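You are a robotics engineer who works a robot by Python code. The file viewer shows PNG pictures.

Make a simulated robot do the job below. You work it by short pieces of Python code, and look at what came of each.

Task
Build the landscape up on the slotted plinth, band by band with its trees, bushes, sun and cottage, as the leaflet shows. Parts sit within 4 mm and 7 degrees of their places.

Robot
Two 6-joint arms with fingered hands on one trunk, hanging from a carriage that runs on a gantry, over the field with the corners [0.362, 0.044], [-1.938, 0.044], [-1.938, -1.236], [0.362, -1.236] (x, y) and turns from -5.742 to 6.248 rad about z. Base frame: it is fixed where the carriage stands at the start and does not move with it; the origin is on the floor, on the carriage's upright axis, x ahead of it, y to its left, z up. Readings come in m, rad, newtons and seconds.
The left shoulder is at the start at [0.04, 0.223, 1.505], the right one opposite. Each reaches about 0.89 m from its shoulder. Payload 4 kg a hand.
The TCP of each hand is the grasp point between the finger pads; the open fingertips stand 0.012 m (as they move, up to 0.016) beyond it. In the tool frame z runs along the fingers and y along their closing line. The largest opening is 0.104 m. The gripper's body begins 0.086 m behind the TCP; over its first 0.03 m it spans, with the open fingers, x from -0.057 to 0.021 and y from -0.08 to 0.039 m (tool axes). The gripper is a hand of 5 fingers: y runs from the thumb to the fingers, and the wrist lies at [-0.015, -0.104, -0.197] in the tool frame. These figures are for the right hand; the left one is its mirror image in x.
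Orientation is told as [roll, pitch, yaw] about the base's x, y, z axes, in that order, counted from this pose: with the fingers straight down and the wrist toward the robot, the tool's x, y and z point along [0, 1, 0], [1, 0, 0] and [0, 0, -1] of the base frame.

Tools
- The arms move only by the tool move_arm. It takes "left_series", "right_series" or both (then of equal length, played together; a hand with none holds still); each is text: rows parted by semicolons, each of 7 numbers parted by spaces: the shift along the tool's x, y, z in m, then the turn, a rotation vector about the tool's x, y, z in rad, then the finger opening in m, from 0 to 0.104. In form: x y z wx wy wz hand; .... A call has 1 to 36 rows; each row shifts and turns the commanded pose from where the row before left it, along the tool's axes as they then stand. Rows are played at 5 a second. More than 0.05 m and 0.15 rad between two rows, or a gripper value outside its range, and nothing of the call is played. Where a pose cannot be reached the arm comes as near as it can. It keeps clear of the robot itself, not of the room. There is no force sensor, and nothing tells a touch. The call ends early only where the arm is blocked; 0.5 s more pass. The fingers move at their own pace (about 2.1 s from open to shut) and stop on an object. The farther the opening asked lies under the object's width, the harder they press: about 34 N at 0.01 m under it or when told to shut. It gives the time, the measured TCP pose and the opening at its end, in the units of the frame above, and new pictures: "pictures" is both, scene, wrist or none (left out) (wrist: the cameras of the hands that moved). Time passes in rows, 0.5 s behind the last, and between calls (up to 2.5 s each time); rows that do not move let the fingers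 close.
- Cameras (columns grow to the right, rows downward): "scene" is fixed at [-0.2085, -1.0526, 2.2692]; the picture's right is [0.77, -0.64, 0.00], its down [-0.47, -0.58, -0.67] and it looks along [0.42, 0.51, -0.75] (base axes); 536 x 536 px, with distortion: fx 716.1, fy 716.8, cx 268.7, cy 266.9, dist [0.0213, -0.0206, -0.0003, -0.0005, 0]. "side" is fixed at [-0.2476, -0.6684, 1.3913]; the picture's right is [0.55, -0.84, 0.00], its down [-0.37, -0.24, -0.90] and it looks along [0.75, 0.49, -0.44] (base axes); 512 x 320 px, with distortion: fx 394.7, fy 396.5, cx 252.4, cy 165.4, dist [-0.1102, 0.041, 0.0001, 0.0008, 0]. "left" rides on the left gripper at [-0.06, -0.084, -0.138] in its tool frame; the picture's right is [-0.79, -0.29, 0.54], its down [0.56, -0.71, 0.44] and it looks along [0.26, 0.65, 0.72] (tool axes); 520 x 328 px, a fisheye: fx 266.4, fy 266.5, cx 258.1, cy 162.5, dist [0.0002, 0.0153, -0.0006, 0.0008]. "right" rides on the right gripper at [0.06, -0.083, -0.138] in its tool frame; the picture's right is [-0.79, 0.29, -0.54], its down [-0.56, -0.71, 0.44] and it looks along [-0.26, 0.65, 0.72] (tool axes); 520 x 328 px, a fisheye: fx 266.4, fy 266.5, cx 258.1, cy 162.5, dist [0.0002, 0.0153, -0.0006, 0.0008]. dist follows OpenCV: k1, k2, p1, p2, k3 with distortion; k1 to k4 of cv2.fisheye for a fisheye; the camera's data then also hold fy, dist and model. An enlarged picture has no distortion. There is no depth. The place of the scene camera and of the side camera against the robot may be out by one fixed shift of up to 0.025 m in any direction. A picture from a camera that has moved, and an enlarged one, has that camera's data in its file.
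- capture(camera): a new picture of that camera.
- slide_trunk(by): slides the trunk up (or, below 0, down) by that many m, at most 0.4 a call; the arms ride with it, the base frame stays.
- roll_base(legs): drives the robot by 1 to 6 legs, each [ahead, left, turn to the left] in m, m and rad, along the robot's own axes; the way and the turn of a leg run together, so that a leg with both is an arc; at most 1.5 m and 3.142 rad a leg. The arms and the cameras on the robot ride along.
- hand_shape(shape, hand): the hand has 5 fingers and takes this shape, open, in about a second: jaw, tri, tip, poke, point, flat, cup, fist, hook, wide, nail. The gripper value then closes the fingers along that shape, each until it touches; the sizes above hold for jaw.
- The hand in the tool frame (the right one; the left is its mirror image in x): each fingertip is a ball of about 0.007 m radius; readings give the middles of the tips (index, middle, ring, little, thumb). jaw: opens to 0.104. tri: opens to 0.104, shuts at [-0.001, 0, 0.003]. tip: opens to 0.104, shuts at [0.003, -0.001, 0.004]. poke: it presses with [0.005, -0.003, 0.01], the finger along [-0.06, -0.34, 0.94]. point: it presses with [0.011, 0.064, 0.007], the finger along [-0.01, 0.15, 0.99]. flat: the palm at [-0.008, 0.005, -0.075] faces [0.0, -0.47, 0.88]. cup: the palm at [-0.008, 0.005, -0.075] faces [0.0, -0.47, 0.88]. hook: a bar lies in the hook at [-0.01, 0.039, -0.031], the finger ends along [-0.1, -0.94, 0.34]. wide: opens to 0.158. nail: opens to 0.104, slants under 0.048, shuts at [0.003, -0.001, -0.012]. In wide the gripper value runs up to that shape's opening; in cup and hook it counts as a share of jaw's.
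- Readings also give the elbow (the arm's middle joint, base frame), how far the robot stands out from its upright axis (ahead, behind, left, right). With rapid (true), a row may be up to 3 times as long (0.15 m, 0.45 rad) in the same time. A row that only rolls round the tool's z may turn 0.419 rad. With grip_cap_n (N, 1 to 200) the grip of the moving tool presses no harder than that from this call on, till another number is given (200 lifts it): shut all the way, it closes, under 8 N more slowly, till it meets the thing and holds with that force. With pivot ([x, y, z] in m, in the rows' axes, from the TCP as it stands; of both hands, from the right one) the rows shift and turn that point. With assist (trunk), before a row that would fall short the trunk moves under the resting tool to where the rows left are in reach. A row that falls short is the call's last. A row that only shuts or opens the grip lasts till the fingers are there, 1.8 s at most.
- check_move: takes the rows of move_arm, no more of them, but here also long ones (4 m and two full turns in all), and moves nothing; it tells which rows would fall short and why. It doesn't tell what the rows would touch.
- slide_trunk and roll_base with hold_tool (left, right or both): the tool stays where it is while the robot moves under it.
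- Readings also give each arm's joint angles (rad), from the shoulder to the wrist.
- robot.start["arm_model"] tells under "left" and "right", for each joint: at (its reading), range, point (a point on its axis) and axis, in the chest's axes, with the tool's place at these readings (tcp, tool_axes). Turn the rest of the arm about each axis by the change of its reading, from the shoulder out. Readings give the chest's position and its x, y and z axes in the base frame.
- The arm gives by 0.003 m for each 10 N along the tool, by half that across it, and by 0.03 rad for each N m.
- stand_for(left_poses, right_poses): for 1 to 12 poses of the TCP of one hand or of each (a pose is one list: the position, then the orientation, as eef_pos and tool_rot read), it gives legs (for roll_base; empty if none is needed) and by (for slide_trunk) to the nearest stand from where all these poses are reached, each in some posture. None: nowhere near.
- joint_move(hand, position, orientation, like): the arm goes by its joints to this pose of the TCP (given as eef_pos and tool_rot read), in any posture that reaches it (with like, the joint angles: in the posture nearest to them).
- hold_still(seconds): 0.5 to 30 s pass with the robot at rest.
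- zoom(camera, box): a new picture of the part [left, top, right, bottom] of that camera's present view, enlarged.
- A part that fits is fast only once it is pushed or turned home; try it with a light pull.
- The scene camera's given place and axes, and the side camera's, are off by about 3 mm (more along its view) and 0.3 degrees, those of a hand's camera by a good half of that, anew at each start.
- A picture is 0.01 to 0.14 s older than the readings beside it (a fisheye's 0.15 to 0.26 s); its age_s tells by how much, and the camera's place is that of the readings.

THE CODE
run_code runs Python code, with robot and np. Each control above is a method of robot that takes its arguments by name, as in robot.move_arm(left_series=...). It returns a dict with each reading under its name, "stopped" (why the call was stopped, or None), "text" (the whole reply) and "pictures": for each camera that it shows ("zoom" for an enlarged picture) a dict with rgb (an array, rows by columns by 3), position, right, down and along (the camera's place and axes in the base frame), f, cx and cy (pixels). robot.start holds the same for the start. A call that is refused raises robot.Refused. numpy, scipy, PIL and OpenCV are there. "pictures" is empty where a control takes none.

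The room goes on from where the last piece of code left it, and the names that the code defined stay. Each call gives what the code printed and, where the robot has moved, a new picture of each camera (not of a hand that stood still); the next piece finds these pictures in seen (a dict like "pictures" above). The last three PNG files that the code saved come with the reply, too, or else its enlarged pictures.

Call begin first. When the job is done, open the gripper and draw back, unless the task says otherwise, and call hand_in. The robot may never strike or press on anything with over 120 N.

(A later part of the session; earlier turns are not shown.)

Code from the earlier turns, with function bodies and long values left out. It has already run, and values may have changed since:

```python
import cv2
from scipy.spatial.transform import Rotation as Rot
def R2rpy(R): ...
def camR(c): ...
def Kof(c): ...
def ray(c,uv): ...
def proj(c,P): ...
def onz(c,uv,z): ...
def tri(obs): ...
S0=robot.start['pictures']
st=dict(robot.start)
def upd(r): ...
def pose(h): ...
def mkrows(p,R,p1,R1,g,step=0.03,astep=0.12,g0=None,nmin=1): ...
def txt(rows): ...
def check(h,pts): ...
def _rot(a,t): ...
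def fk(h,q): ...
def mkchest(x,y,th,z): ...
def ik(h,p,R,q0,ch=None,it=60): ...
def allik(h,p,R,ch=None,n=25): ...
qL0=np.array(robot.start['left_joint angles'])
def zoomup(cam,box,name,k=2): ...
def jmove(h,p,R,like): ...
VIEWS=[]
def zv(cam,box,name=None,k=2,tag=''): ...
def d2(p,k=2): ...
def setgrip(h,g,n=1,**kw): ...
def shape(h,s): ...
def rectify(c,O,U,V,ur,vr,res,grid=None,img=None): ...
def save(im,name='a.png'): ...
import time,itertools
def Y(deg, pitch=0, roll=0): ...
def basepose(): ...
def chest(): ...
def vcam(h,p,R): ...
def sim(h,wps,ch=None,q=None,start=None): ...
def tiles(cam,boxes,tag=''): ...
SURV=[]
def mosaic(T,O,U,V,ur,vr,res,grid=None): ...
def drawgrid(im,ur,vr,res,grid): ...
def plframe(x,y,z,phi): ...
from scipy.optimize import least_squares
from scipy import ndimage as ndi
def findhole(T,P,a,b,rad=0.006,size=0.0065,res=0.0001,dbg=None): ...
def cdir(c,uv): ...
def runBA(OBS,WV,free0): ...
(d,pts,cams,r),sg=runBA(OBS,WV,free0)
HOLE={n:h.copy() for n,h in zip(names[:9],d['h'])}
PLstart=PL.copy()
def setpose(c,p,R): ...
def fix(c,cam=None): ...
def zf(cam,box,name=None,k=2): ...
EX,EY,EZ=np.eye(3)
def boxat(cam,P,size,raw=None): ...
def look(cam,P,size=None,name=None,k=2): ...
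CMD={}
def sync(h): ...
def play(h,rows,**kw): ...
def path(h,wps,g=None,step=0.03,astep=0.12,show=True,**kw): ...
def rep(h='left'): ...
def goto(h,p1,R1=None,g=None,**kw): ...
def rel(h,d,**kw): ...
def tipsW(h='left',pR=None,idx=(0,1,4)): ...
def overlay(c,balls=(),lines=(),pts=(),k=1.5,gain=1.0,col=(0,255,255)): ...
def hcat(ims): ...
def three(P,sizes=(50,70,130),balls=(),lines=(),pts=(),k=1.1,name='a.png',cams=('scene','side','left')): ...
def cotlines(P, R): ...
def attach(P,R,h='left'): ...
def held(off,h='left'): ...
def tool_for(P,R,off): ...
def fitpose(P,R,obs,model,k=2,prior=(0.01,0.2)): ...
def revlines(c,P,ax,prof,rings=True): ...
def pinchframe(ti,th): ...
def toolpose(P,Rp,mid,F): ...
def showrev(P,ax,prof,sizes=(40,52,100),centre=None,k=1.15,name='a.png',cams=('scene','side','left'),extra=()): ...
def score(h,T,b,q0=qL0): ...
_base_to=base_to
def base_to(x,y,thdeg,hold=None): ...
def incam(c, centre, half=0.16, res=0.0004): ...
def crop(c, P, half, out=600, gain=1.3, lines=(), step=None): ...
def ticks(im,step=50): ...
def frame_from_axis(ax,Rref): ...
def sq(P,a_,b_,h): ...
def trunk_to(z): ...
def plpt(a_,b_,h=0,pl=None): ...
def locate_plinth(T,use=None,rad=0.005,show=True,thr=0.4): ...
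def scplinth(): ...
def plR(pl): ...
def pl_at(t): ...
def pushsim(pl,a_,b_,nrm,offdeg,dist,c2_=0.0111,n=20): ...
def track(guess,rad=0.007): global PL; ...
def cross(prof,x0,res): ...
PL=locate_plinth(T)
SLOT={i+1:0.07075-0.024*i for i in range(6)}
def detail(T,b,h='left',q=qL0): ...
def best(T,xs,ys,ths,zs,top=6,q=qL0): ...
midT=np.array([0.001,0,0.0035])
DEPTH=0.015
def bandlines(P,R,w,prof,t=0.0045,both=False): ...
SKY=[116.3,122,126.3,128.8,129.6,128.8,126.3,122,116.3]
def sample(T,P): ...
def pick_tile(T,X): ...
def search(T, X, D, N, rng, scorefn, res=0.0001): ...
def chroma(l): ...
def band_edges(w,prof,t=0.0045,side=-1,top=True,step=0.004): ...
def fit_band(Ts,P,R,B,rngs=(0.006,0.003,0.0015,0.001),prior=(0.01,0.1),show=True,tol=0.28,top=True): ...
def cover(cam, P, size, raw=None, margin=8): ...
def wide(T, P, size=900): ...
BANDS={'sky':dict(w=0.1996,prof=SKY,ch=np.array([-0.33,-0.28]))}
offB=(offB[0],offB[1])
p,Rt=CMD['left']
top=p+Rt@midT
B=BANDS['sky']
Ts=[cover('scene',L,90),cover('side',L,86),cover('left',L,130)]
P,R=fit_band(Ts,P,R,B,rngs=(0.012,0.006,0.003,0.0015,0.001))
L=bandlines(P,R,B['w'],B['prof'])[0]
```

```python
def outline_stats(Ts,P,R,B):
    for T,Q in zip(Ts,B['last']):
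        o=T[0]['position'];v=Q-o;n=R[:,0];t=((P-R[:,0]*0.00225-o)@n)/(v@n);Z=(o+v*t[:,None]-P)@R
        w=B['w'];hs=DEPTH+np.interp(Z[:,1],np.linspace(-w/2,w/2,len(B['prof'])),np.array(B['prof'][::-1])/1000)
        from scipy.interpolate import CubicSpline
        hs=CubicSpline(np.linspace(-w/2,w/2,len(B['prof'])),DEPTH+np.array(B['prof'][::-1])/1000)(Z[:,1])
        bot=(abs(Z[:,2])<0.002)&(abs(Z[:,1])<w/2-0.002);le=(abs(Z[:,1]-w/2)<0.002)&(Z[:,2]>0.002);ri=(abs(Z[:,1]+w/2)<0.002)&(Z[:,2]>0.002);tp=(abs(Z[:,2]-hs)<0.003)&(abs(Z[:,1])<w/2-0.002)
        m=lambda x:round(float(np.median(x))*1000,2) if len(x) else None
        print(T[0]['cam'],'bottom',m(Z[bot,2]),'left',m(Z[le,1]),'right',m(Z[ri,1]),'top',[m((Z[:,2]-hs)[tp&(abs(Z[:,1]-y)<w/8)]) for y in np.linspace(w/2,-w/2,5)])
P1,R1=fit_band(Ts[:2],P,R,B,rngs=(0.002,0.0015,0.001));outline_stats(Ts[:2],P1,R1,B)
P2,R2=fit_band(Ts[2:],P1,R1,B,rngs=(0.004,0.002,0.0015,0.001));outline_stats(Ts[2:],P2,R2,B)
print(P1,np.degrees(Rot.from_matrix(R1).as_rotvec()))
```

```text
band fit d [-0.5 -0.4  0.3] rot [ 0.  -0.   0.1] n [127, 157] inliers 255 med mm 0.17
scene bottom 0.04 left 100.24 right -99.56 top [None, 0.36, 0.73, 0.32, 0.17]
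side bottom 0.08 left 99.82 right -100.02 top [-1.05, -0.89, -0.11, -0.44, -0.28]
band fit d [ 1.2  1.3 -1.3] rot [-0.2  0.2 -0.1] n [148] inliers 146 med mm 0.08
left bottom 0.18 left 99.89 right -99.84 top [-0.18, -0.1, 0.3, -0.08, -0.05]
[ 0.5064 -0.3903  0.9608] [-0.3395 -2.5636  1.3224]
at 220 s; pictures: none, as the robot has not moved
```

```python
SKY=[116.2,121.9,126.3,128.9,129.9,128.9,126.3,121.9,116.2];BANDS['sky'].update(w=0.1997,prof=SKY);DEPTH=0.0148
offB=attach(P1,R1)
PLACED=[]   # (a0,a1,b,height) of things that hide the plinth
def plinth_edges(o):
    O_,A_,B_=plframe(*PL);X=[];D=[];N=[]
    def add(c,d,n,hw):
        # opening centred on c, edge on side n, half width hw
        x=c+n*hw-[0,0,0.0015];v=o-x
        if (v@n)/v[2]>0.70: x=c+n*(hw+0.00105)
        X.append(x);D.append(d);N.append(n)
    for k,b_ in SLOT.items():
        for a_ in np.arange(-0.096,0.0961,0.008):
            for sg in(1,-1): add(plpt(a_,b_),A_,B_*sg,0.00275)
        for sg in(1,-1):
            for db in(-0.0012,0,0.0012): add(plpt(0,b_+db),B_,A_*sg,0.1003)
    for h in HOLE.values():
        for n,d in((A_,B_),(-A_,B_),(B_,A_),(-B_,A_)):
            for e in(-0.0015,0,0.0015): add(plpt(*h)+d*e,d,n,0.00325)
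    return np.array(X),np.array(D),np.array(N)
def darkfn(i,o):
    co=chroma(o);g=o[...,0]-i[...,0]
    return np.clip(g,0,None)*((co[...,0]>0.2)&(co[...,0]<0.75)&(co[...,1]>0.18)&(co[...,1]<0.8))*(chroma(i)[...,0]>0.05)
def register(T,rngs=(0.003,0.0015,0.0008),show=True):
    p0,R0_=np.array(T[0]['position']),camR(T[0]);p,R=p0,R0_;X,D,N=plinth_edges(p0)
    for rng in rngs:
        Tn=[setpose(c,p,R) for c in T]
        for c,cn in zip(T,Tn):
            if 'lg' not in c: c['lg']=np.log(cv2.GaussianBlur(c['rgb'].astype(np.float32),(0,0),0.8)+6)
            cn['lg']=c['lg']
        Q,sc_=search(Tn,X,D,N,rng,darkfn);k=sc_>0.35;v=(Q[k]-p)@R;v/=np.linalg.norm(v,axis=1)[:,None]
        def res(x):
            Rn=Rot.from_rotvec(x[3:]).as_matrix()@R0_;m=np.cross(v@Rn.T,D[k]);m/=np.linalg.norm(m,axis=1)[:,None]
            return np.r_[((X[k]-p0-x[:3])*m).sum(1)/0.0004,x[:3]/0.0012,x[3:]/0.003]
        s=least_squares(res,np.r_[p-p0,Rot.from_matrix(R@R0_.T).as_rotvec()],x_scale=[0.001]*3+[0.003]*3,loss='cauchy',f_scale=max(0.6,rng/0.0012))
        p=p0+s.x[:3];R=Rot.from_rotvec(s.x[3:]).as_matrix()@R0_
    f=s.fun[:-6]*0.4
    if show: print('cam reg d',np.round(s.x[:3]*1000,1),np.round(np.degrees(s.x[3:]),2),'n',int(k.sum()),'inl',int((abs(f)<0.3).sum()),'med',round(float(np.median(abs(f))),2))
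    return [setpose(c,p,R) for c in T],Q[k]
# test on an old survey view
PLnow=PL.copy();PL=PLstart.copy();PL[3]-=0.0025
for i in(1,3,8): Tn,q_=register([fix(c) for c in SURV[i]['T']]);print('  vs BA',np.round((Tn[0]['position']-cams[i+1][0])*1000,1))
PL=PLnow.copy()
def Rband(lean=0,tilt=0):
    # band standing in the plinth; lean>0: top toward the front; tilt>0: near (right) end lower
    O_,A_,B_=plframe(*PL);return _rot(A_,np.radians(lean))@_rot(B_,np.radians(tilt))@np.c_[B_,-A_,EZ]
print(np.linalg.det(Rband()),Rband(5)[:,2],Rband(0,5)[:,1])
mid1=tool_for([0.47,-0.27,0.96],_rot(EZ,np.radians(-55)),offB)
hov=tool_for(plpt(0.012,SLOT[1],0.02),Rband(),offB)
print(sim('left',[mid1]));detail([mid1,hov],(-0.08,-0.07,-45,1.41))
```

```text
cam reg d [-0.7  0.6  0.6] [-0.13  0.03  0.02] n 262 inl 251 med 0.12
  vs BA [-0.1  0.5 -0.2]
cam reg d [0.5 0.1 0.5] [-0.05 -0.09  0.1 ] n 211 inl 202 med 0.2
  vs BA [-0.3  0.3  0.2]
cam reg d [-0.6  0.9  0.1] [-0.   -0.05 -0.05] n 244 inl 244 med 0.11
  vs BA [-0.2  0.4  0.2]
1.0 [0.003  0.0871 0.9962] [ 0.9956 -0.0346  0.0872]
[(0.003, 0.23, 0.1937)]
[ 0.469 -0.27   1.094] [ 0.27  0.01  0.    2.09  0.14 -1.59 -0.14] sv 0.100 err 0.0000
[ 0.482 -0.215  0.975] [ 0.13  0.43  0.    1.82  0.96 -1.33 -0.71] sv 0.119 err 0.0000
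at 220 s; pictures: none, as the robot has not moved
```

```python
K1=(-0.15,-0.22,-60,1.41);PS=(-0.08,-0.07,-45,1.41)
for pos,yw in[([0.47,-0.27,0.96],-55),([0.47,-0.33,0.96],-45),([0.47,-0.30,0.96],-30),([0.46,-0.30,0.93],-45),([0.47,-0.27,0.93],-30)]:
    m_=tool_for(pos,_rot(EZ,np.radians(yw)),offB);print(pos,yw,sim('left',[m_]));detail([m_],K1);detail([m_],PS)
print(st['left_joint angles'])
```

```text
[0.47, -0.27, 0.96] -55 [(0.003, 0.23, 0.1937)]
[ 0.469 -0.27   1.094] [-0.8   1.55  0.    2.22  0.38 -0.47  1.13] sv 0.003 err 0.2050
[ 0.469 -0.27   1.094] [ 0.27  0.01  0.    2.09  0.14 -1.59 -0.14] sv 0.100 err 0.0000
[0.47, -0.33, 0.96] -45 [(0.0, 0.22, 0.1501)]
[ 0.469 -0.33   1.094] [-0.69  1.54  0.    2.24  0.32 -0.71  1.39] sv 0.008 err 0.1058
[ 0.469 -0.33   1.094] [ 0.37 -0.23  0.    1.89 -0.2  -1.48 -0.1 ] sv 0.123 err 0.0000
[0.47, -0.3, 0.96] -30 [(0.009, 0.21, 0.0911)]
[ 0.469 -0.3    1.094] [-0.63  1.4   0.    2.35  0.34 -1.03  1.47] sv 0.021 err 0.1195
[ 0.469 -0.3    1.094] [ 0.32 -0.29  0.    1.93 -0.43 -1.46  0.09] sv 0.120 err 0.0000
[0.46, -0.3, 0.93] -45 [(0.015, 0.28, 0.1061)]
[ 0.459 -0.3    1.064] [-0.81  1.45  0.    2.24  0.19 -0.63  1.39] sv 0.013 err 0.1351
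[ 0.459 -0.3    1.064] [ 0.25 -0.2   0.    1.97 -0.16 -1.44 -0.1 ] sv 0.118 err 0.0000
[0.47, -0.27, 0.93] -30 [(0.008, 0.21, 0.1288)]
[ 0.469 -0.27   1.064] [-0.76  1.36  0.    2.29  0.19 -0.94  1.54] sv 0.024 err 0.1176
[ 0.469 -0.27   1.064] [ 0.22 -0.22  0.    1.97 -0.36 -1.41  0.11] sv 0.118 err 0.0000
[0.18, 0.389, 0.0, 1.95, -0.316, -1.688, 0.948]
at 220 s; pictures: none, as the robot has not moved
```

```python
def simb(wps,b,start=None,q=None,h='left'):
    ch=mkchest(b[0],b[1],np.radians(b[2]),b[3]);p,R=CMD[h] if start is None else start
    q=ik(h,p,R,np.array(st[h+'_joint angles']) if q is None else q,ch,it=80)['q'];sv=9;mg=9;er=0;ab=9
    for p1,R1 in wps:
        p1=np.array(p1,float);rv=Rot.from_matrix(R.T@R1).as_rotvec();n=max(1,int(np.linalg.norm(p1-p)/0.04),int(np.linalg.norm(rv)/0.2))
        for i in range(0,n+1):
            s=ik(h,p+(p1-p)*i/n,R@Rot.from_rotvec(rv*i/n).as_matrix(),q,ch,it=25);q=s['q'];sv=min(sv,s['sv']);mg=min(mg,s['marg']);er=max(er,s['err']);ab=min(ab,q[1])
            if er>0.002: return -1,(sv,mg,er,ab)
        p,R=p1,R1
    return min(sv/0.1,mg/0.3,(ab+0.15)/0.3),(sv,mg,er,ab)
def bestb(wps,xs,ys,ths,zs,top=5,**kw):
    res=[(*simb(wps,b,**kw),b) for b in itertools.product(xs,ys,ths,zs)];res.sort(key=lambda a:-a[0])
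    for a in res[:top]: print(round(float(a[0]),2),np.round(a[1],3),a[2])
    return res[0][2]
mid1=tool_for([0.475,-0.30,0.955],_rot(EZ,np.radians(-45)),offB);mid2=tool_for(plpt(0.025,0.055,0.10),Rband(),offB)
seat=tool_for(plpt(0,SLOT[1],-0.015),Rband(),offB)
b=bestb([mid1,mid2,hov,seat],[-0.18,-0.14,-0.1],[-0.3,-0.24,-0.18,-0.12],[-55,-45,-35],[1.41])
```

```text
0.25 [ 0.066  0.326  0.    -0.075] (-0.18, -0.18, -45, 1.41)
0.22 [ 0.073  0.317  0.    -0.084] (-0.18, -0.3, -35, 1.41)
0.16 [0.016 0.436 0.    0.035] (-0.18, -0.24, -45, 1.41)
0.0 [0.    0.464 0.001 0.063] (-0.18, -0.12, -55, 1.41)
-0.01 [ 0.092  0.248  0.    -0.154] (-0.18, -0.12, -45, 1.41)
at 220 s; pictures: none, as the robot has not moved
```

```python
def base_to(x,y,thdeg,hold='left'):
    p0,R0_=CMD['left'];m0=pose('left');c0=chest();r=_base_to(x,y,thdeg,hold);sync('right')
    m1=pose('left')
    if hold: CMD['left']=(p0+0.5*(m1[0]-m0[0]),R0_)
    if not hold or np.linalg.norm(m1[0]-m0[0])>0.004 or Rot.from_matrix(m1[1]@m0[1].T).magnitude()>0.015: sync('left')
    return r
b=bestb([mid1,mid2],[-0.2,-0.16,-0.12],[-0.36,-0.3,-0.24,-0.18],[-50,-42,-35],[1.41])
print(simb([mid2],PS,start=mid2,q=qL0))
```

```text
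0.57 [0.057 0.496 0.    0.094] (-0.2, -0.36, -35, 1.41)
0.49 [ 0.065  0.399  0.    -0.003] (-0.2, -0.24, -42, 1.41)
0.34 [ 0.077  0.353  0.    -0.049] (-0.2, -0.3, -35, 1.41)
0.33 [0.033 0.481 0.    0.079] (-0.2, -0.18, -50, 1.41)
0.23 [ 0.043  0.321  0.    -0.081] (-0.16, -0.24, -42, 1.41)
(np.float64(0.9056914998278289), (np.float64(0.0905691499827829), np.float64(0.4625285209264822), np.float64(3.4613959084224793e-06), np.float64(0.5943325316912894)))
at 220 s; pictures: none, as the robot has not moved
```

```python
A=(-0.2,-0.30,-38.5,1.41);print(simb([mid1,mid2],A))
base_to(*A[:3])
path('left',[mid1,mid2],step=0.02,astep=0.08)
base_to(*PS[:3])
hov=tool_for(plpt(0.012,SLOT[1],0.02),Rband(),offB)
path('left',[hov],step=0.015)
upd(robot.hold_still(seconds=0.5))
def measure(B,show=True,name='a.png',rngs=(0.005,0.0025,0.0012,0.001),near=None,top=True,size=125):
    global offB
    P,R=held(offB);L=bandlines(P,R,B['w'],B['prof'])[0]
    G=np.array([plpt(a_,b_) for a_ in(-0.1,0,0.1) for b_ in(-0.075,0.0,0.075)])
    raw=robot.capture(camera='left')['pictures']['left'];uv=proj(fix(dict(raw,cam='left')),G)
    T=cover('left',np.vstack([L,G[uv[:,0]>200]]),size,raw=raw)
    T,q_=register(T)
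    P,R=fit_band([T],P,R,B,rngs=rngs,top=top);offB=attach(P,R);report(P,R,B)
    if show:
        L=bandlines(P,R,B['w'],B['prof'])[0];k=B['slot'];bb=SLOT[k];a0=B['a']
        S=np.array([plpt(a_,bb+d_,-0.0015) for a_,d_ in[(-0.1003,0.00275),(0.1003,0.00275),(0.1003,-0.00275),(-0.1003,-0.00275),(-0.1003,0.00275)]])
        W=wide(T,np.vstack([L,plpt(a0-B['w']/2,bb-0.02),plpt(a0+B['w']/2,bb-0.02)]),1000)
        save(overlay(W,lines=[L,(S,(255,255,0))],k=1,gain=1.35),name)
    B['T']=T
    return P,R
def report(P,R,B):
    O_,A_,B_=plframe(*PL);M=np.c_[A_,B_,EZ];w=B['w']
    Lc=(P+R[:,1]*w/2-O_)@M;Rc=(P-R[:,1]*w/2-O_)@M;Lc[1]-=SLOT[B['slot']];Rc[1]-=SLOT[B['slot']]
    print('  lower corners (a, b-slot, h) mm: far',np.round(Lc*1000,1),'near',np.round(Rc*1000,1),'lean',round(np.degrees(np.arcsin(-R[:,2]@B_)),1),'tilt',round(np.degrees(np.arcsin(R[2,1])),1))
B.update(slot=1,a=0.0)
P,R=measure(B)
```

```text
(np.float64(0.6014763103684161), (np.float64(0.06014763103684161), np.float64(0.4388529073126558), np.float64(1.789898658771017e-05), np.float64(0.03742290731265578)))
base [ -0.2    -0.298 -38.439   1.41 ] left [0.5037, -0.3893, 1.0965] [-0.001, -0.174, 0.004]
left at [ 0.4687 -0.1975  1.0582] meas-cmd [-1.3  1.7  2.9] [-0.09 -0.25  0.29] open 0.0013
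base [ -0.078  -0.07  -44.976   1.411] left [0.4706, -0.1961, 1.0574] [0.006, -0.128, -1.63]
left at [ 0.4813 -0.2156  0.9786] meas-cmd [-1.2 -0.2  3.3] [ 0.04 -0.03 -0.14] open 0.0012
cam reg d [ 1.2 -0.6  2.2] [0.01 0.37 0.08] n 135 inl 132 med 0.08
band fit d [-1.5 -4.2 -0.1] rot [-2.3  0.6  0.5] n [145] inliers 144 med mm 0.05
  lower corners (a, b-slot, h) mm: far [-86.5   3.5  19. ] near [113.2   5.   20.7] lean 2.3 tilt -0.5
at 238 s; pictures: scene, right, left, side, a.png
```

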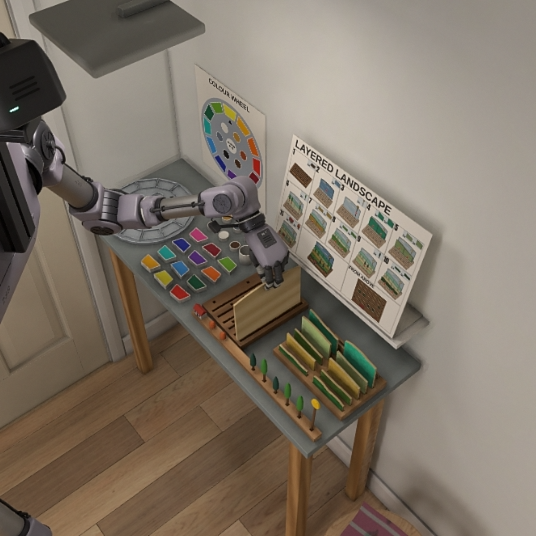

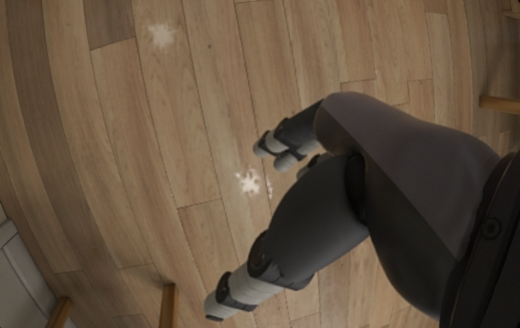

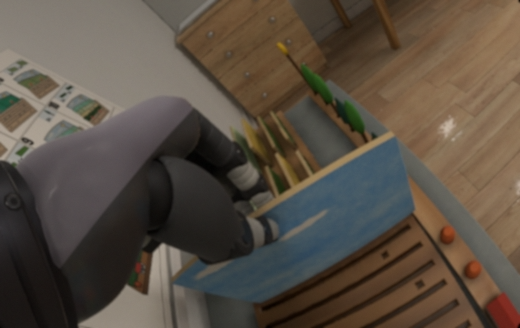

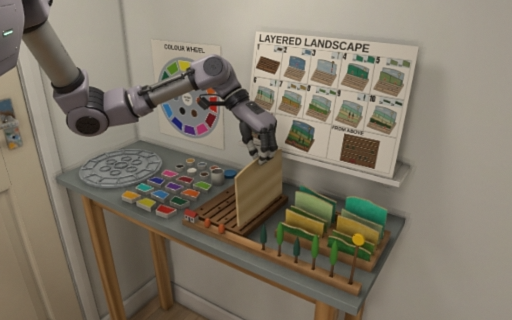

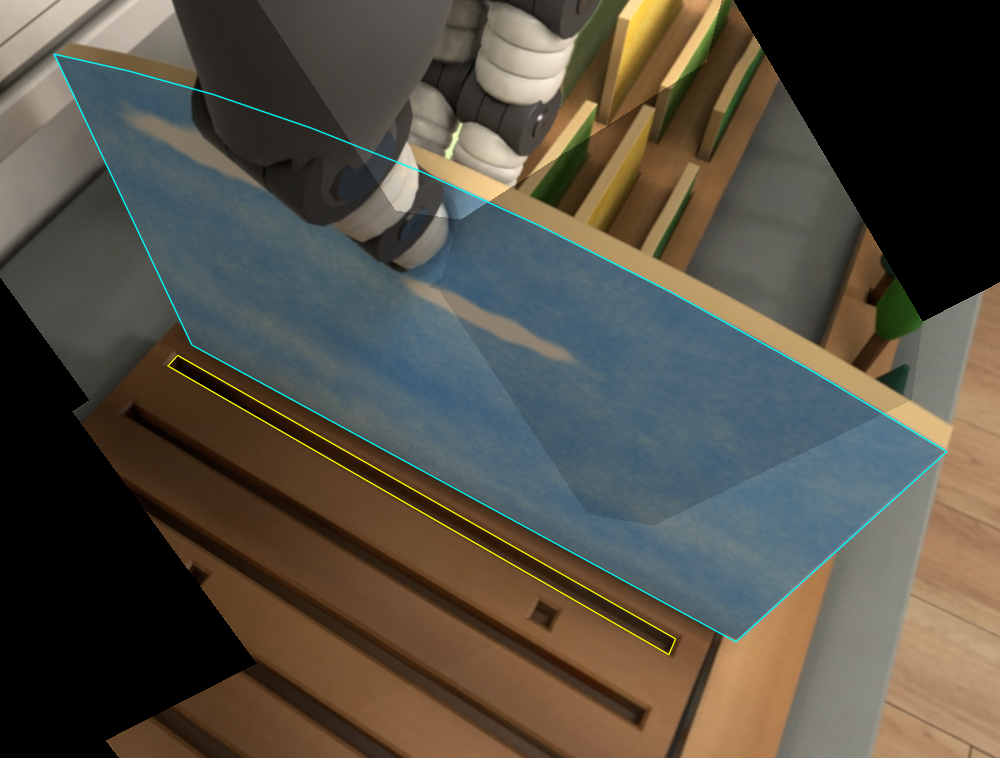

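```python
def bandto(B,da=0,db=0,h=0,lean=0,tilt=0,step=0.004,go=True,**kw):
    t=tool_for(plpt(B['a']+da,SLOT[B['slot']]+db,h),Rband(lean,tilt),offB)
    if go: path('left',[(t[0],t[1],None,step)],astep=0.04,show=False,**kw)
    return t
bandto(B,da=0.001,h=0.003)
P,R=measure(B)
def crosscheck(P,R,B,name='b.png'):
    ims=[];bb=SLOT[B['slot']]
    S=np.array([plpt(a_,bb+d_,0) for a_,d_ in[(-0.1013,0.0038),(0.1013,0.0038),(0.1013,-0.0038),(-0.1013,-0.0038),(-0.1013,0.0038)]])
    Ls=bandlines(P,R,B['w'],B['prof'],both=True)
    for cam,sg,sz in(('scene',-1,30),('side',-1,40),('side',1,40)):
        c=look(cam,P+R[:,1]*sg*B['w']*0.46,sz);ims.append(overlay(c,lines=[(l,(0,200,200)) for l in Ls]+[(S,(200,200,0))],k=1.15,gain=1.3))
    save(hcat(ims),name)
crosscheck(P,R,B)
```

```text
cam reg d [-0.4  0.2  3.3] [0.04 0.17 0.25] n 151 inl 136 med 0.11
band fit d [-1.1 -0.7  2.5] rot [-0.3 -0.1  0.1] n [146] inliers 146 med mm 0.06
  lower corners (a, b-slot, h) mm: far [-97.8   0.6   5.6] near [101.9   0.8   5.4] lean 0.3 tilt 0.1
at 239 s; pictures: scene, left, side, a.png, b.png
```

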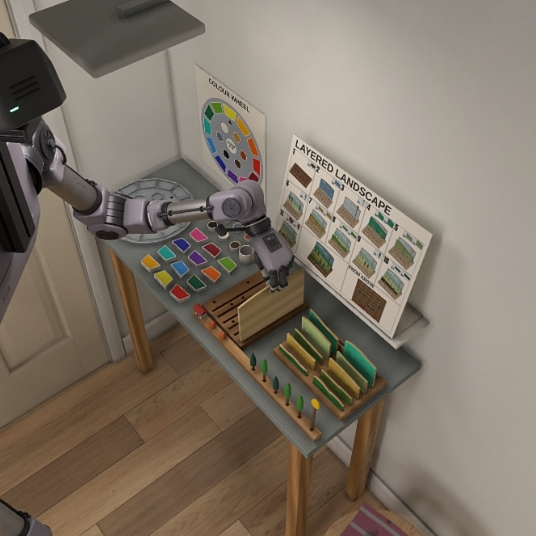

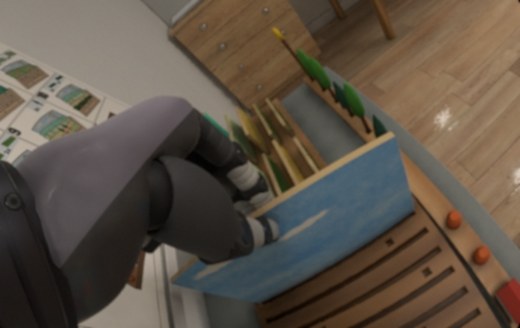

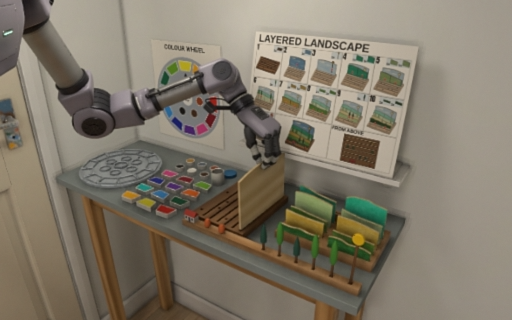

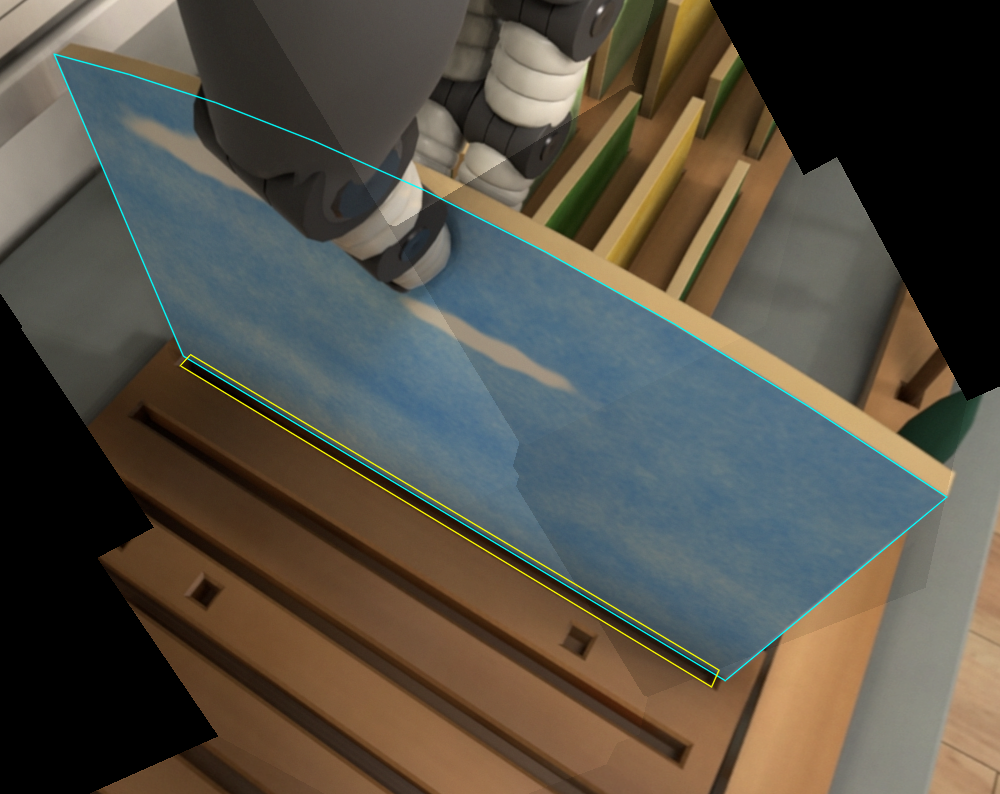

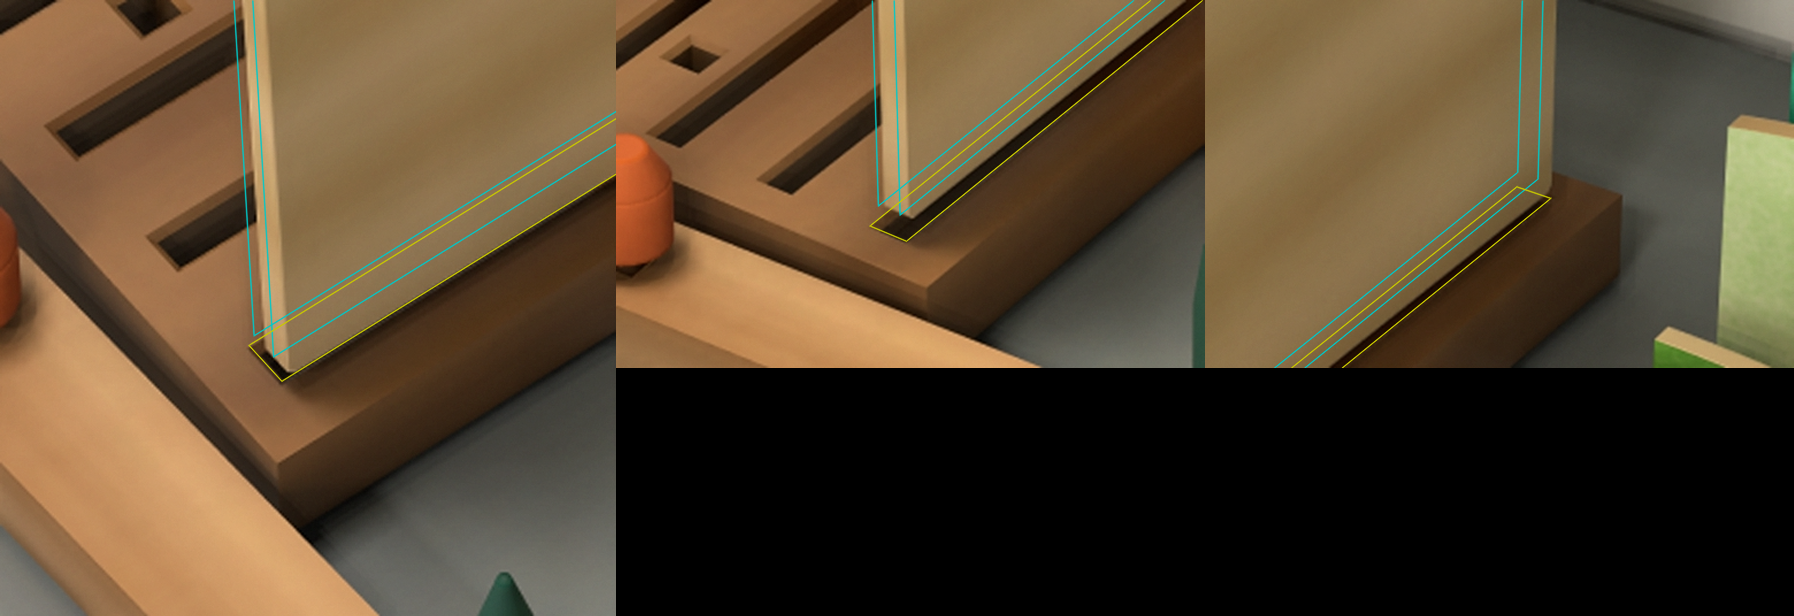

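```python
Q=P-R[:,1]*B['w']/2
C=[crop(look('scene',Q,30),Q,0.012),crop(look('side',Q,40),Q,0.012)]
T=B['T'];Tn,q_=register([setpose(c,*(lambda f:(f['position'],camR(f)))(fix(VIEWS[c['id']]))) for c in T])
W=wide(Tn,np.array([plpt(a_,b_) for a_ in(-0.11,0.11) for b_ in(-0.085,0.085)]),1100)
save(overlay(W,pts=q_,k=1,gain=1.4),'b.png')
save(hcat([overlay(c,k=1,gain=1.3) for c in C]))
```

```text
cam reg d [-0.4  0.2  3.3] [0.04 0.17 0.25] n 151 inl 136 med 0.11
at 239 s; pictures: b.png, a.png
```

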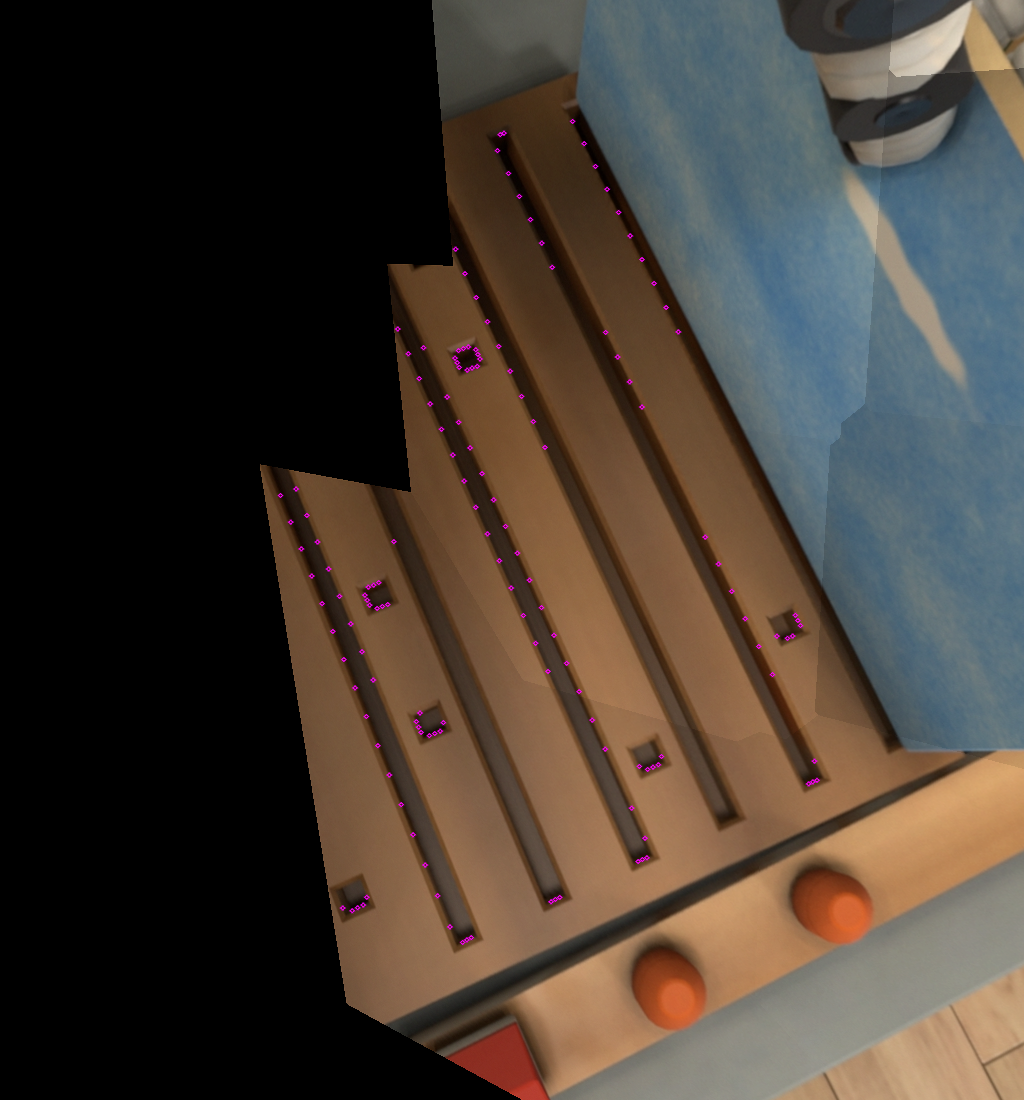

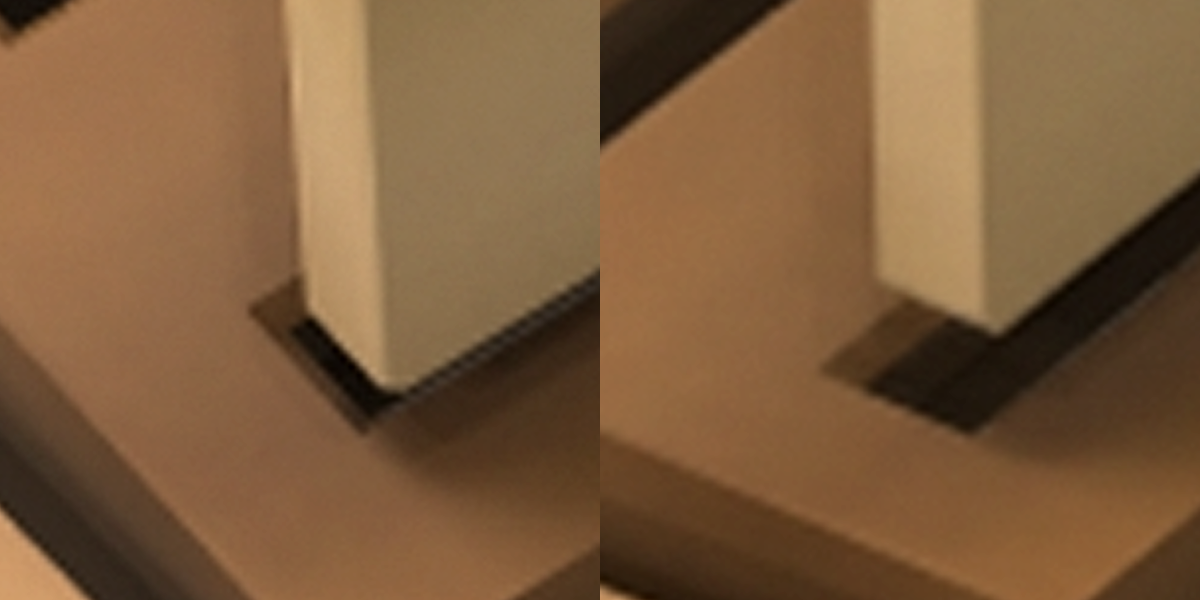

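```python
def inpl(P): 
    O_,A_,B_=plframe(*PL);return np.round((np.array(P)-O_)@np.c_[A_,B_,EZ]*1000,2)
for n,u1,u2 in[('front',(305,312),(876,281)),('back',(392,395),(997,338)),('slot front',(248,309),(821,371)),('slot back',(366,437),(972,436))]:
    Pq,e=tri([(C[0],u1),(C[1],(u2[0]-600,u2[1]))]);print(n,inpl(Pq),e)
```

```text
front [102.65  71.84   6.34] [0.0008, 0.0008]
back [101.86  76.89   5.33] [0.0006, 0.0006]
slot front [101.77  67.47   0.19] [0.0001, 0.0001]
slot back [101.7   75.08   0.01] [0.0002, 0.0002]
at 239 s; pictures: none, as the robot has not moved
```

```python
def settle(t=0.6): upd(robot.hold_still(seconds=t))
TH=0.005
import inspect
def bandlines(P,R,w,prof,t=TH,both=False):
    ys=np.linspace(w/2,-w/2,len(prof));L=[]
    for sx in((-1,1) if both else(-1,)):
        o=[(sx*t/2,w/2,0)]+[(sx*t/2,y,DEPTH+h/1000) for y,h in zip(ys,prof)]+[(sx*t/2,-w/2,0),(sx*t/2,w/2,0)];L.append(np.array(P)+np.array(o)@R.T)
    return L
band_edges.__defaults__=(TH,-1,True,0.004)
settle()
P,R=measure(B);crosscheck(P,R,B)
```

```text
cam reg d [ 1.1 -0.6  1.4] [0.   0.29 0.07] n 154 inl 136 med 0.13
band fit d [-0.3 -1.8 -1.8] rot [-0.4  0.4 -0.2] n [147] inliers 147 med mm 0.07
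  lower corners (a, b-slot, h) mm: far [-97.5   2.8   3.1] near [102.2   2.2   4.3] lean 0.6 tilt -0.4
at 240 s; pictures: scene, side, a.png, b.png
```

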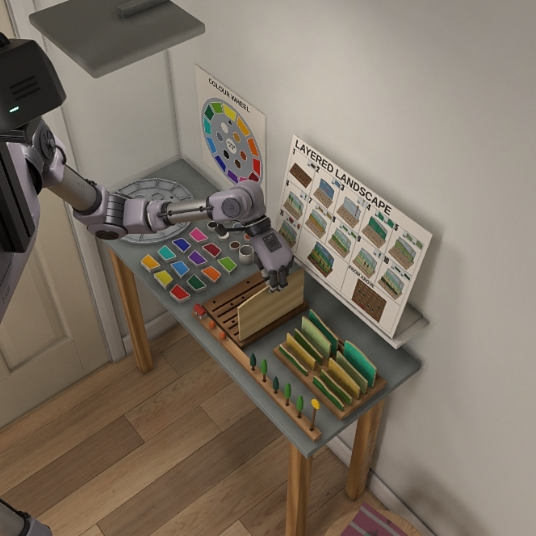

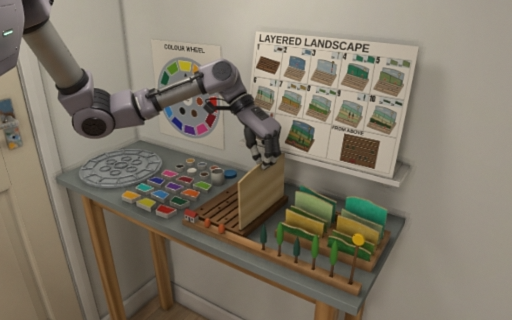

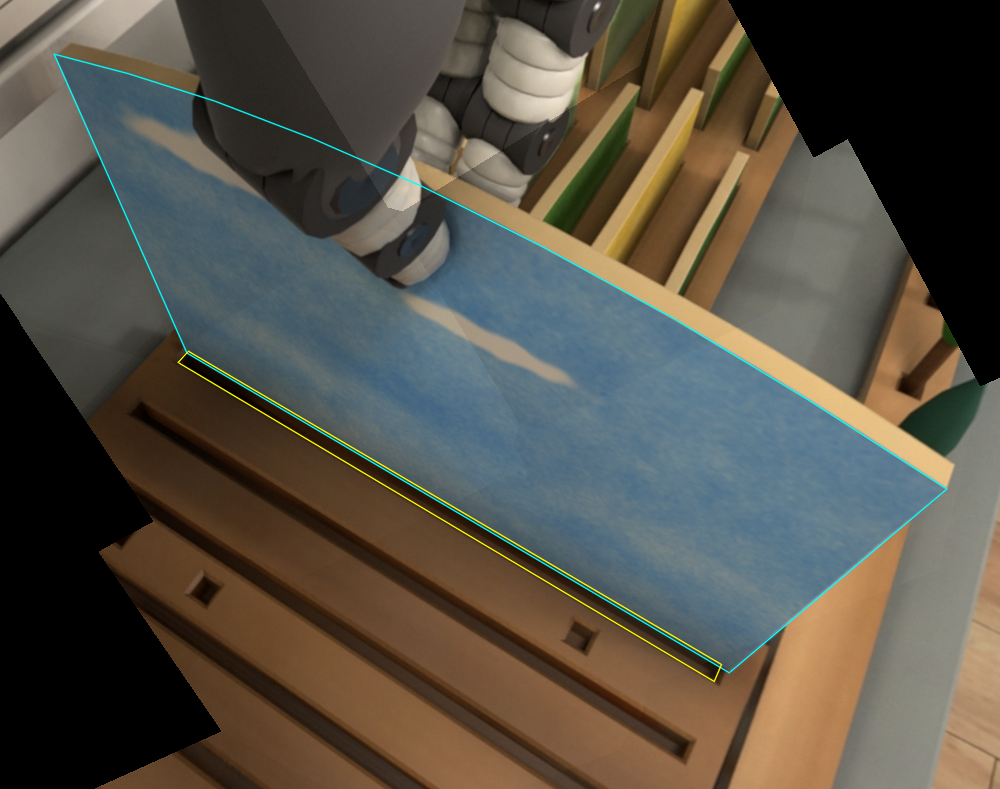

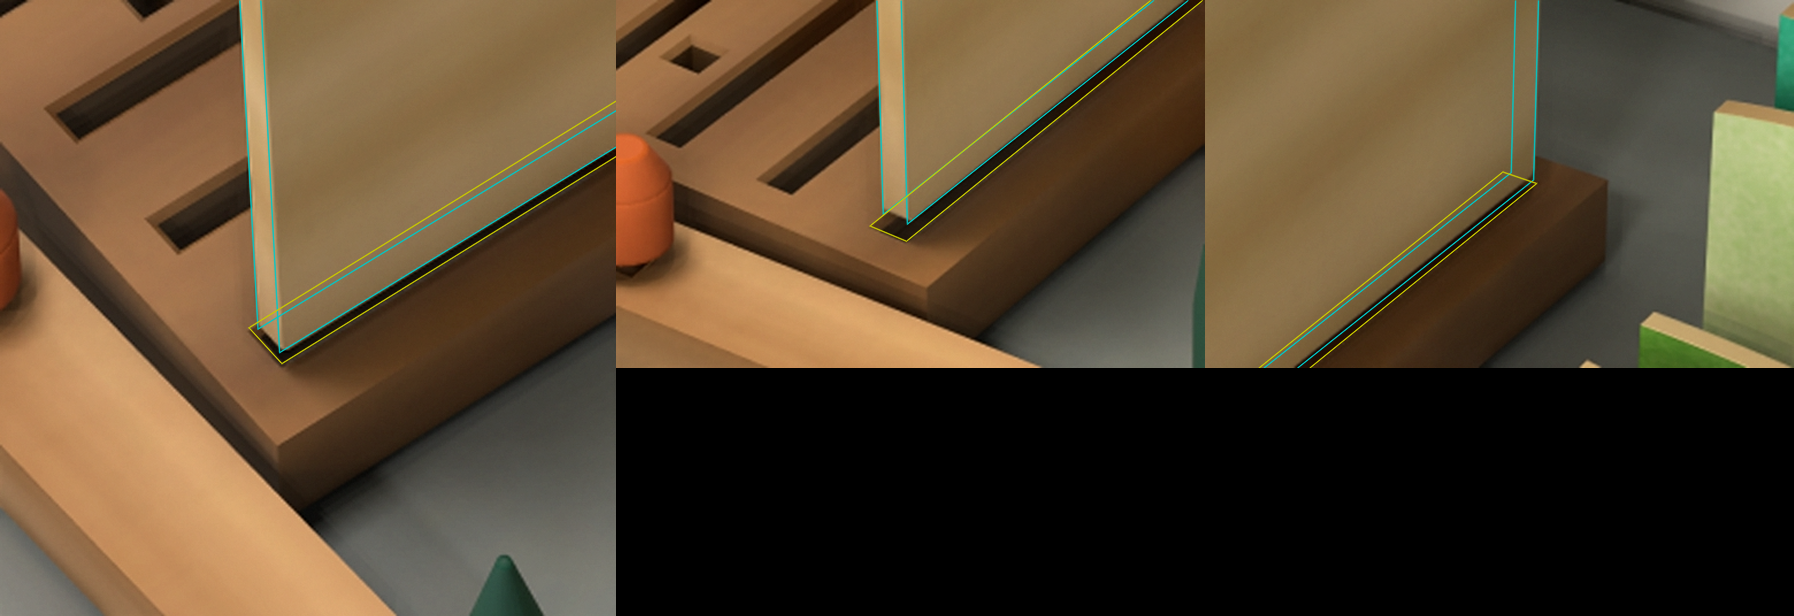

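```python
def errs(P,R,B):
    O_,A_,B_=plframe(*PL);M=np.c_[A_,B_,EZ];w=B['w'];Lc=(P+R[:,1]*w/2-O_)@M;Rc=(P-R[:,1]*w/2-O_)@M
    return (Lc[0]+Rc[0])/2-B['a'],Lc[1]-SLOT[B['slot']],Rc[1]-SLOT[B['slot']]
for it in range(3):
    bandto(B,h=0.002);settle();P,R=measure(B,rngs=(0.003,0.0015,0.001))
    e=errs(P,R,B)
    if max(abs(np.array(e)))<0.0007: break
crosscheck(P,R,B)
```

```text
cam reg d [ 0.2 -0.3  1.1] [0.02 0.15 0.03] n 176 inl 145 med 0.12
band fit d [1.4 0.6 0.5] rot [ 0.  -0.4 -0.1] n [147] inliers 145 med mm 0.05
  lower corners (a, b-slot, h) mm: far [-101.2   -0.6    3.1] near [98.5 -0.8  1.9] lean -0.1 tilt 0.4
cam reg d [0.1 0.1 1.4] [-0.04  0.1   0.04] n 175 inl 149 med 0.15
band fit d [1.2 1.  0.7] rot [ 0.1 -0.3 -0.1] n [148] inliers 147 med mm 0.08
  lower corners (a, b-slot, h) mm: far [-101.    -0.9    3.2] near [98.7 -1.1  2.1] lean -0.1 tilt 0.3
cam reg d [0.2 0.1 1.4] [-0.01  0.03  0.12] n 159 inl 135 med 0.14
band fit d [ 0.3 -0.7 -1. ] rot [-0.3 -0.6  2.1] n [148] inliers 148 med mm 0.07
  lower corners (a, b-slot, h) mm: far [-100.1   -2.9    2. ] near [99.5  4.3  0. ] lean 0.3 tilt 0.6
at 243 s; pictures: scene, left, side, a.png, b.png
```

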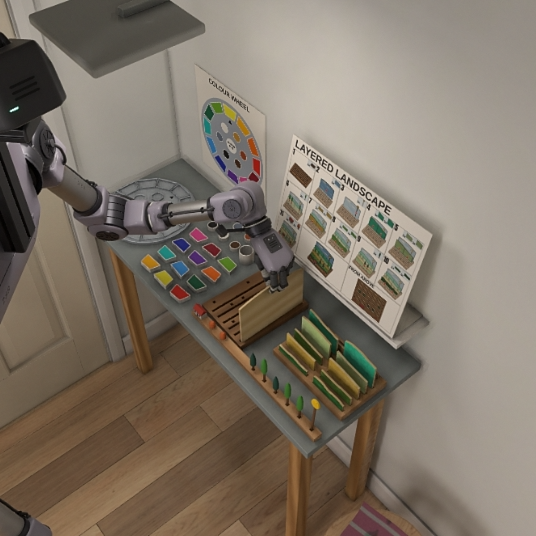

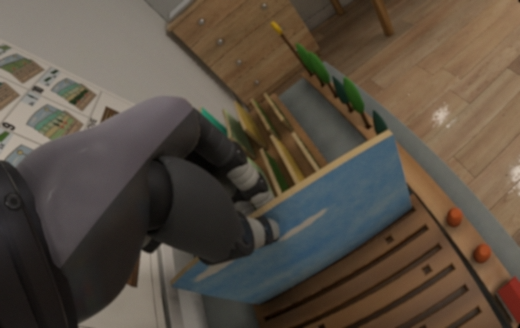

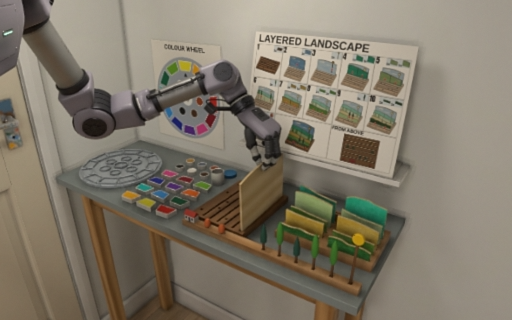

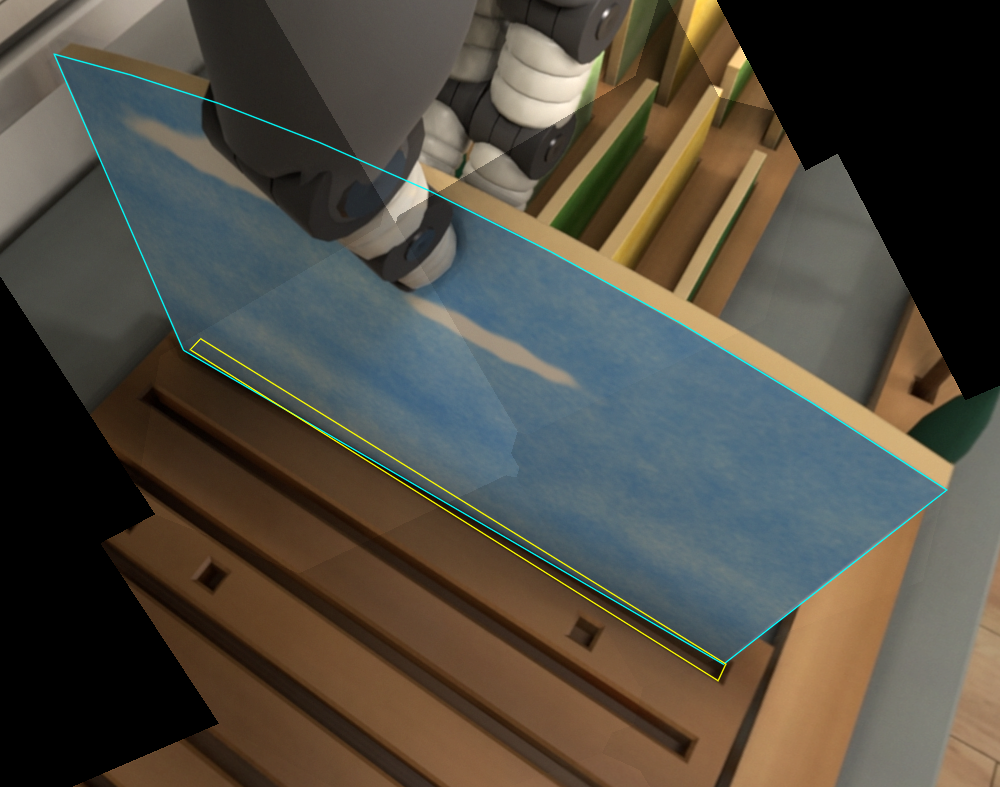

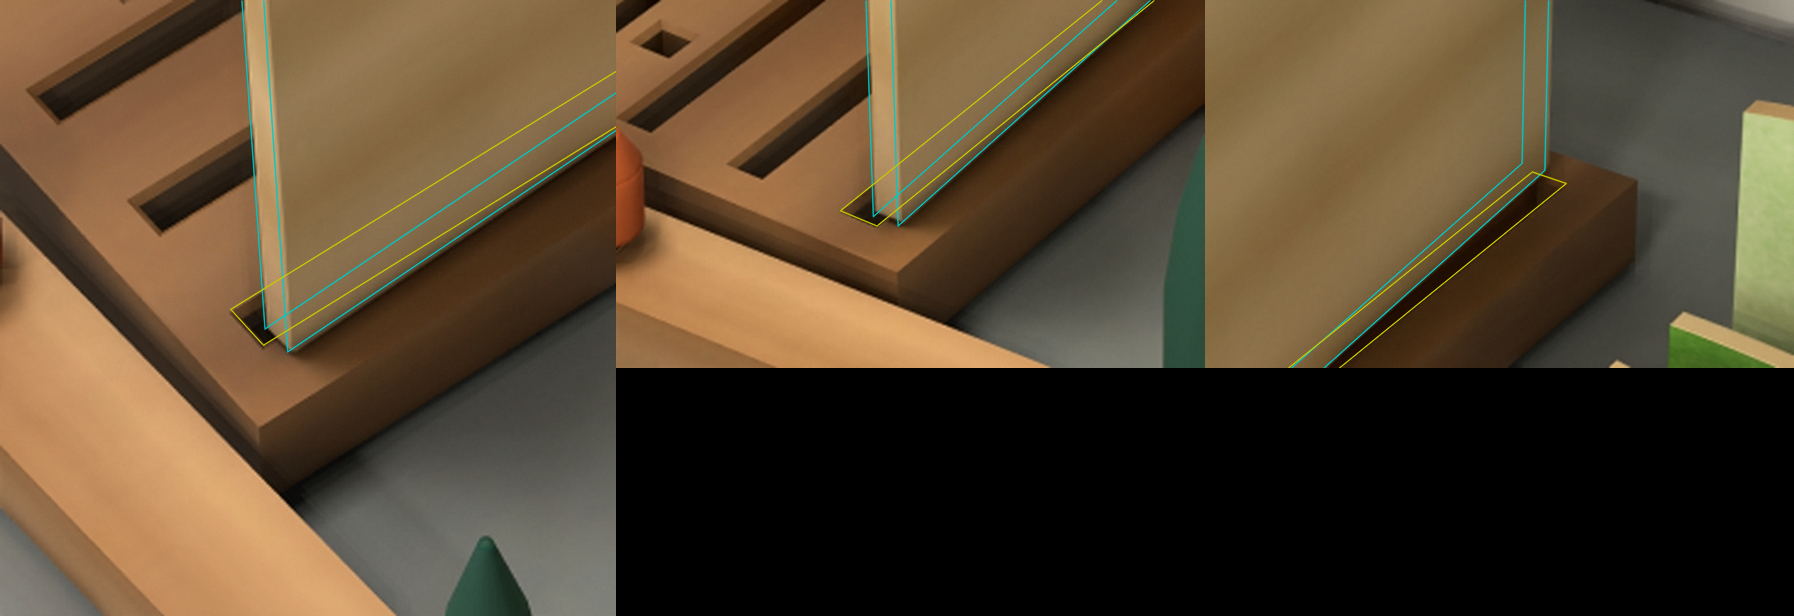

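```python
print(np.array(st['left_fingertips'])[[0,1,4]],st['left_opening'])
def approach(B,h=0.003,up=0.006,**kw):
    t0=bandto(B,h=h+up,go=False,**kw);t1=bandto(B,h=h,go=False,**kw)
    path('left',[(CMD['left'][0]+[0,0,up*0.7],None,None,0.005),(t0[0],t0[1],None,0.005),(t1[0],t1[1],None,0.003)],astep=0.04,show=False);settle()
for it in range(2):
    approach(B);P,R=measure(B,rngs=(0.004,0.002,0.001));print(np.array(st['left_fingertips'])[[0,1,4]].tolist(),np.degrees(Rot.from_matrix(offB[1]).as_euler('xyz')))
    e=errs(P,R,B)
    if max(abs(np.array(e)))<0.0007: break
```

```text
[[-0.006   0.0077  0.003 ]
 [ 0.0098  0.007   0.004 ]
 [ 0.0001 -0.0081  0.0032]] 0.0017
cam reg d [ 1.9 -0.1  1.9] [0.05 0.39 0.  ] n 156 inl 139 med 0.12
band fit d [ 0.6 -0.6  0.3] rot [-0.2  0.  -0.1] n [146] inliers 146 med mm 0.07
  lower corners (a, b-slot, h) mm: far [-100.4    0.7    3.3] near [99.3  0.4  3.3] lean 0.2 tilt 0.0
[[-0.006, 0.0077, 0.003], [0.0096, 0.0068, 0.0026], [0.0001, -0.0081, 0.0032]] [-179.5344   -4.1846   86.4916]
cam reg d [ 1.9 -0.1  1.5] [0.05 0.4  0.02] n 163 inl 135 med 0.12
band fit d [ 0.2 -0.4 -0. ] rot [-0.2 -0.  -0. ] n [148] inliers 148 med mm 0.07
  lower corners (a, b-slot, h) mm: far [-100.     0.4    3. ] near [99.7  0.3  2.9] lean 0.2 tilt 0.0
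[[-0.006, 0.0077, 0.003], [0.0096, 0.0068, 0.0026], [0.0001, -0.0081, 0.0032]] [-179.5142   -4.0346   86.5373]
at 247 s; pictures: scene, side, a.png
```

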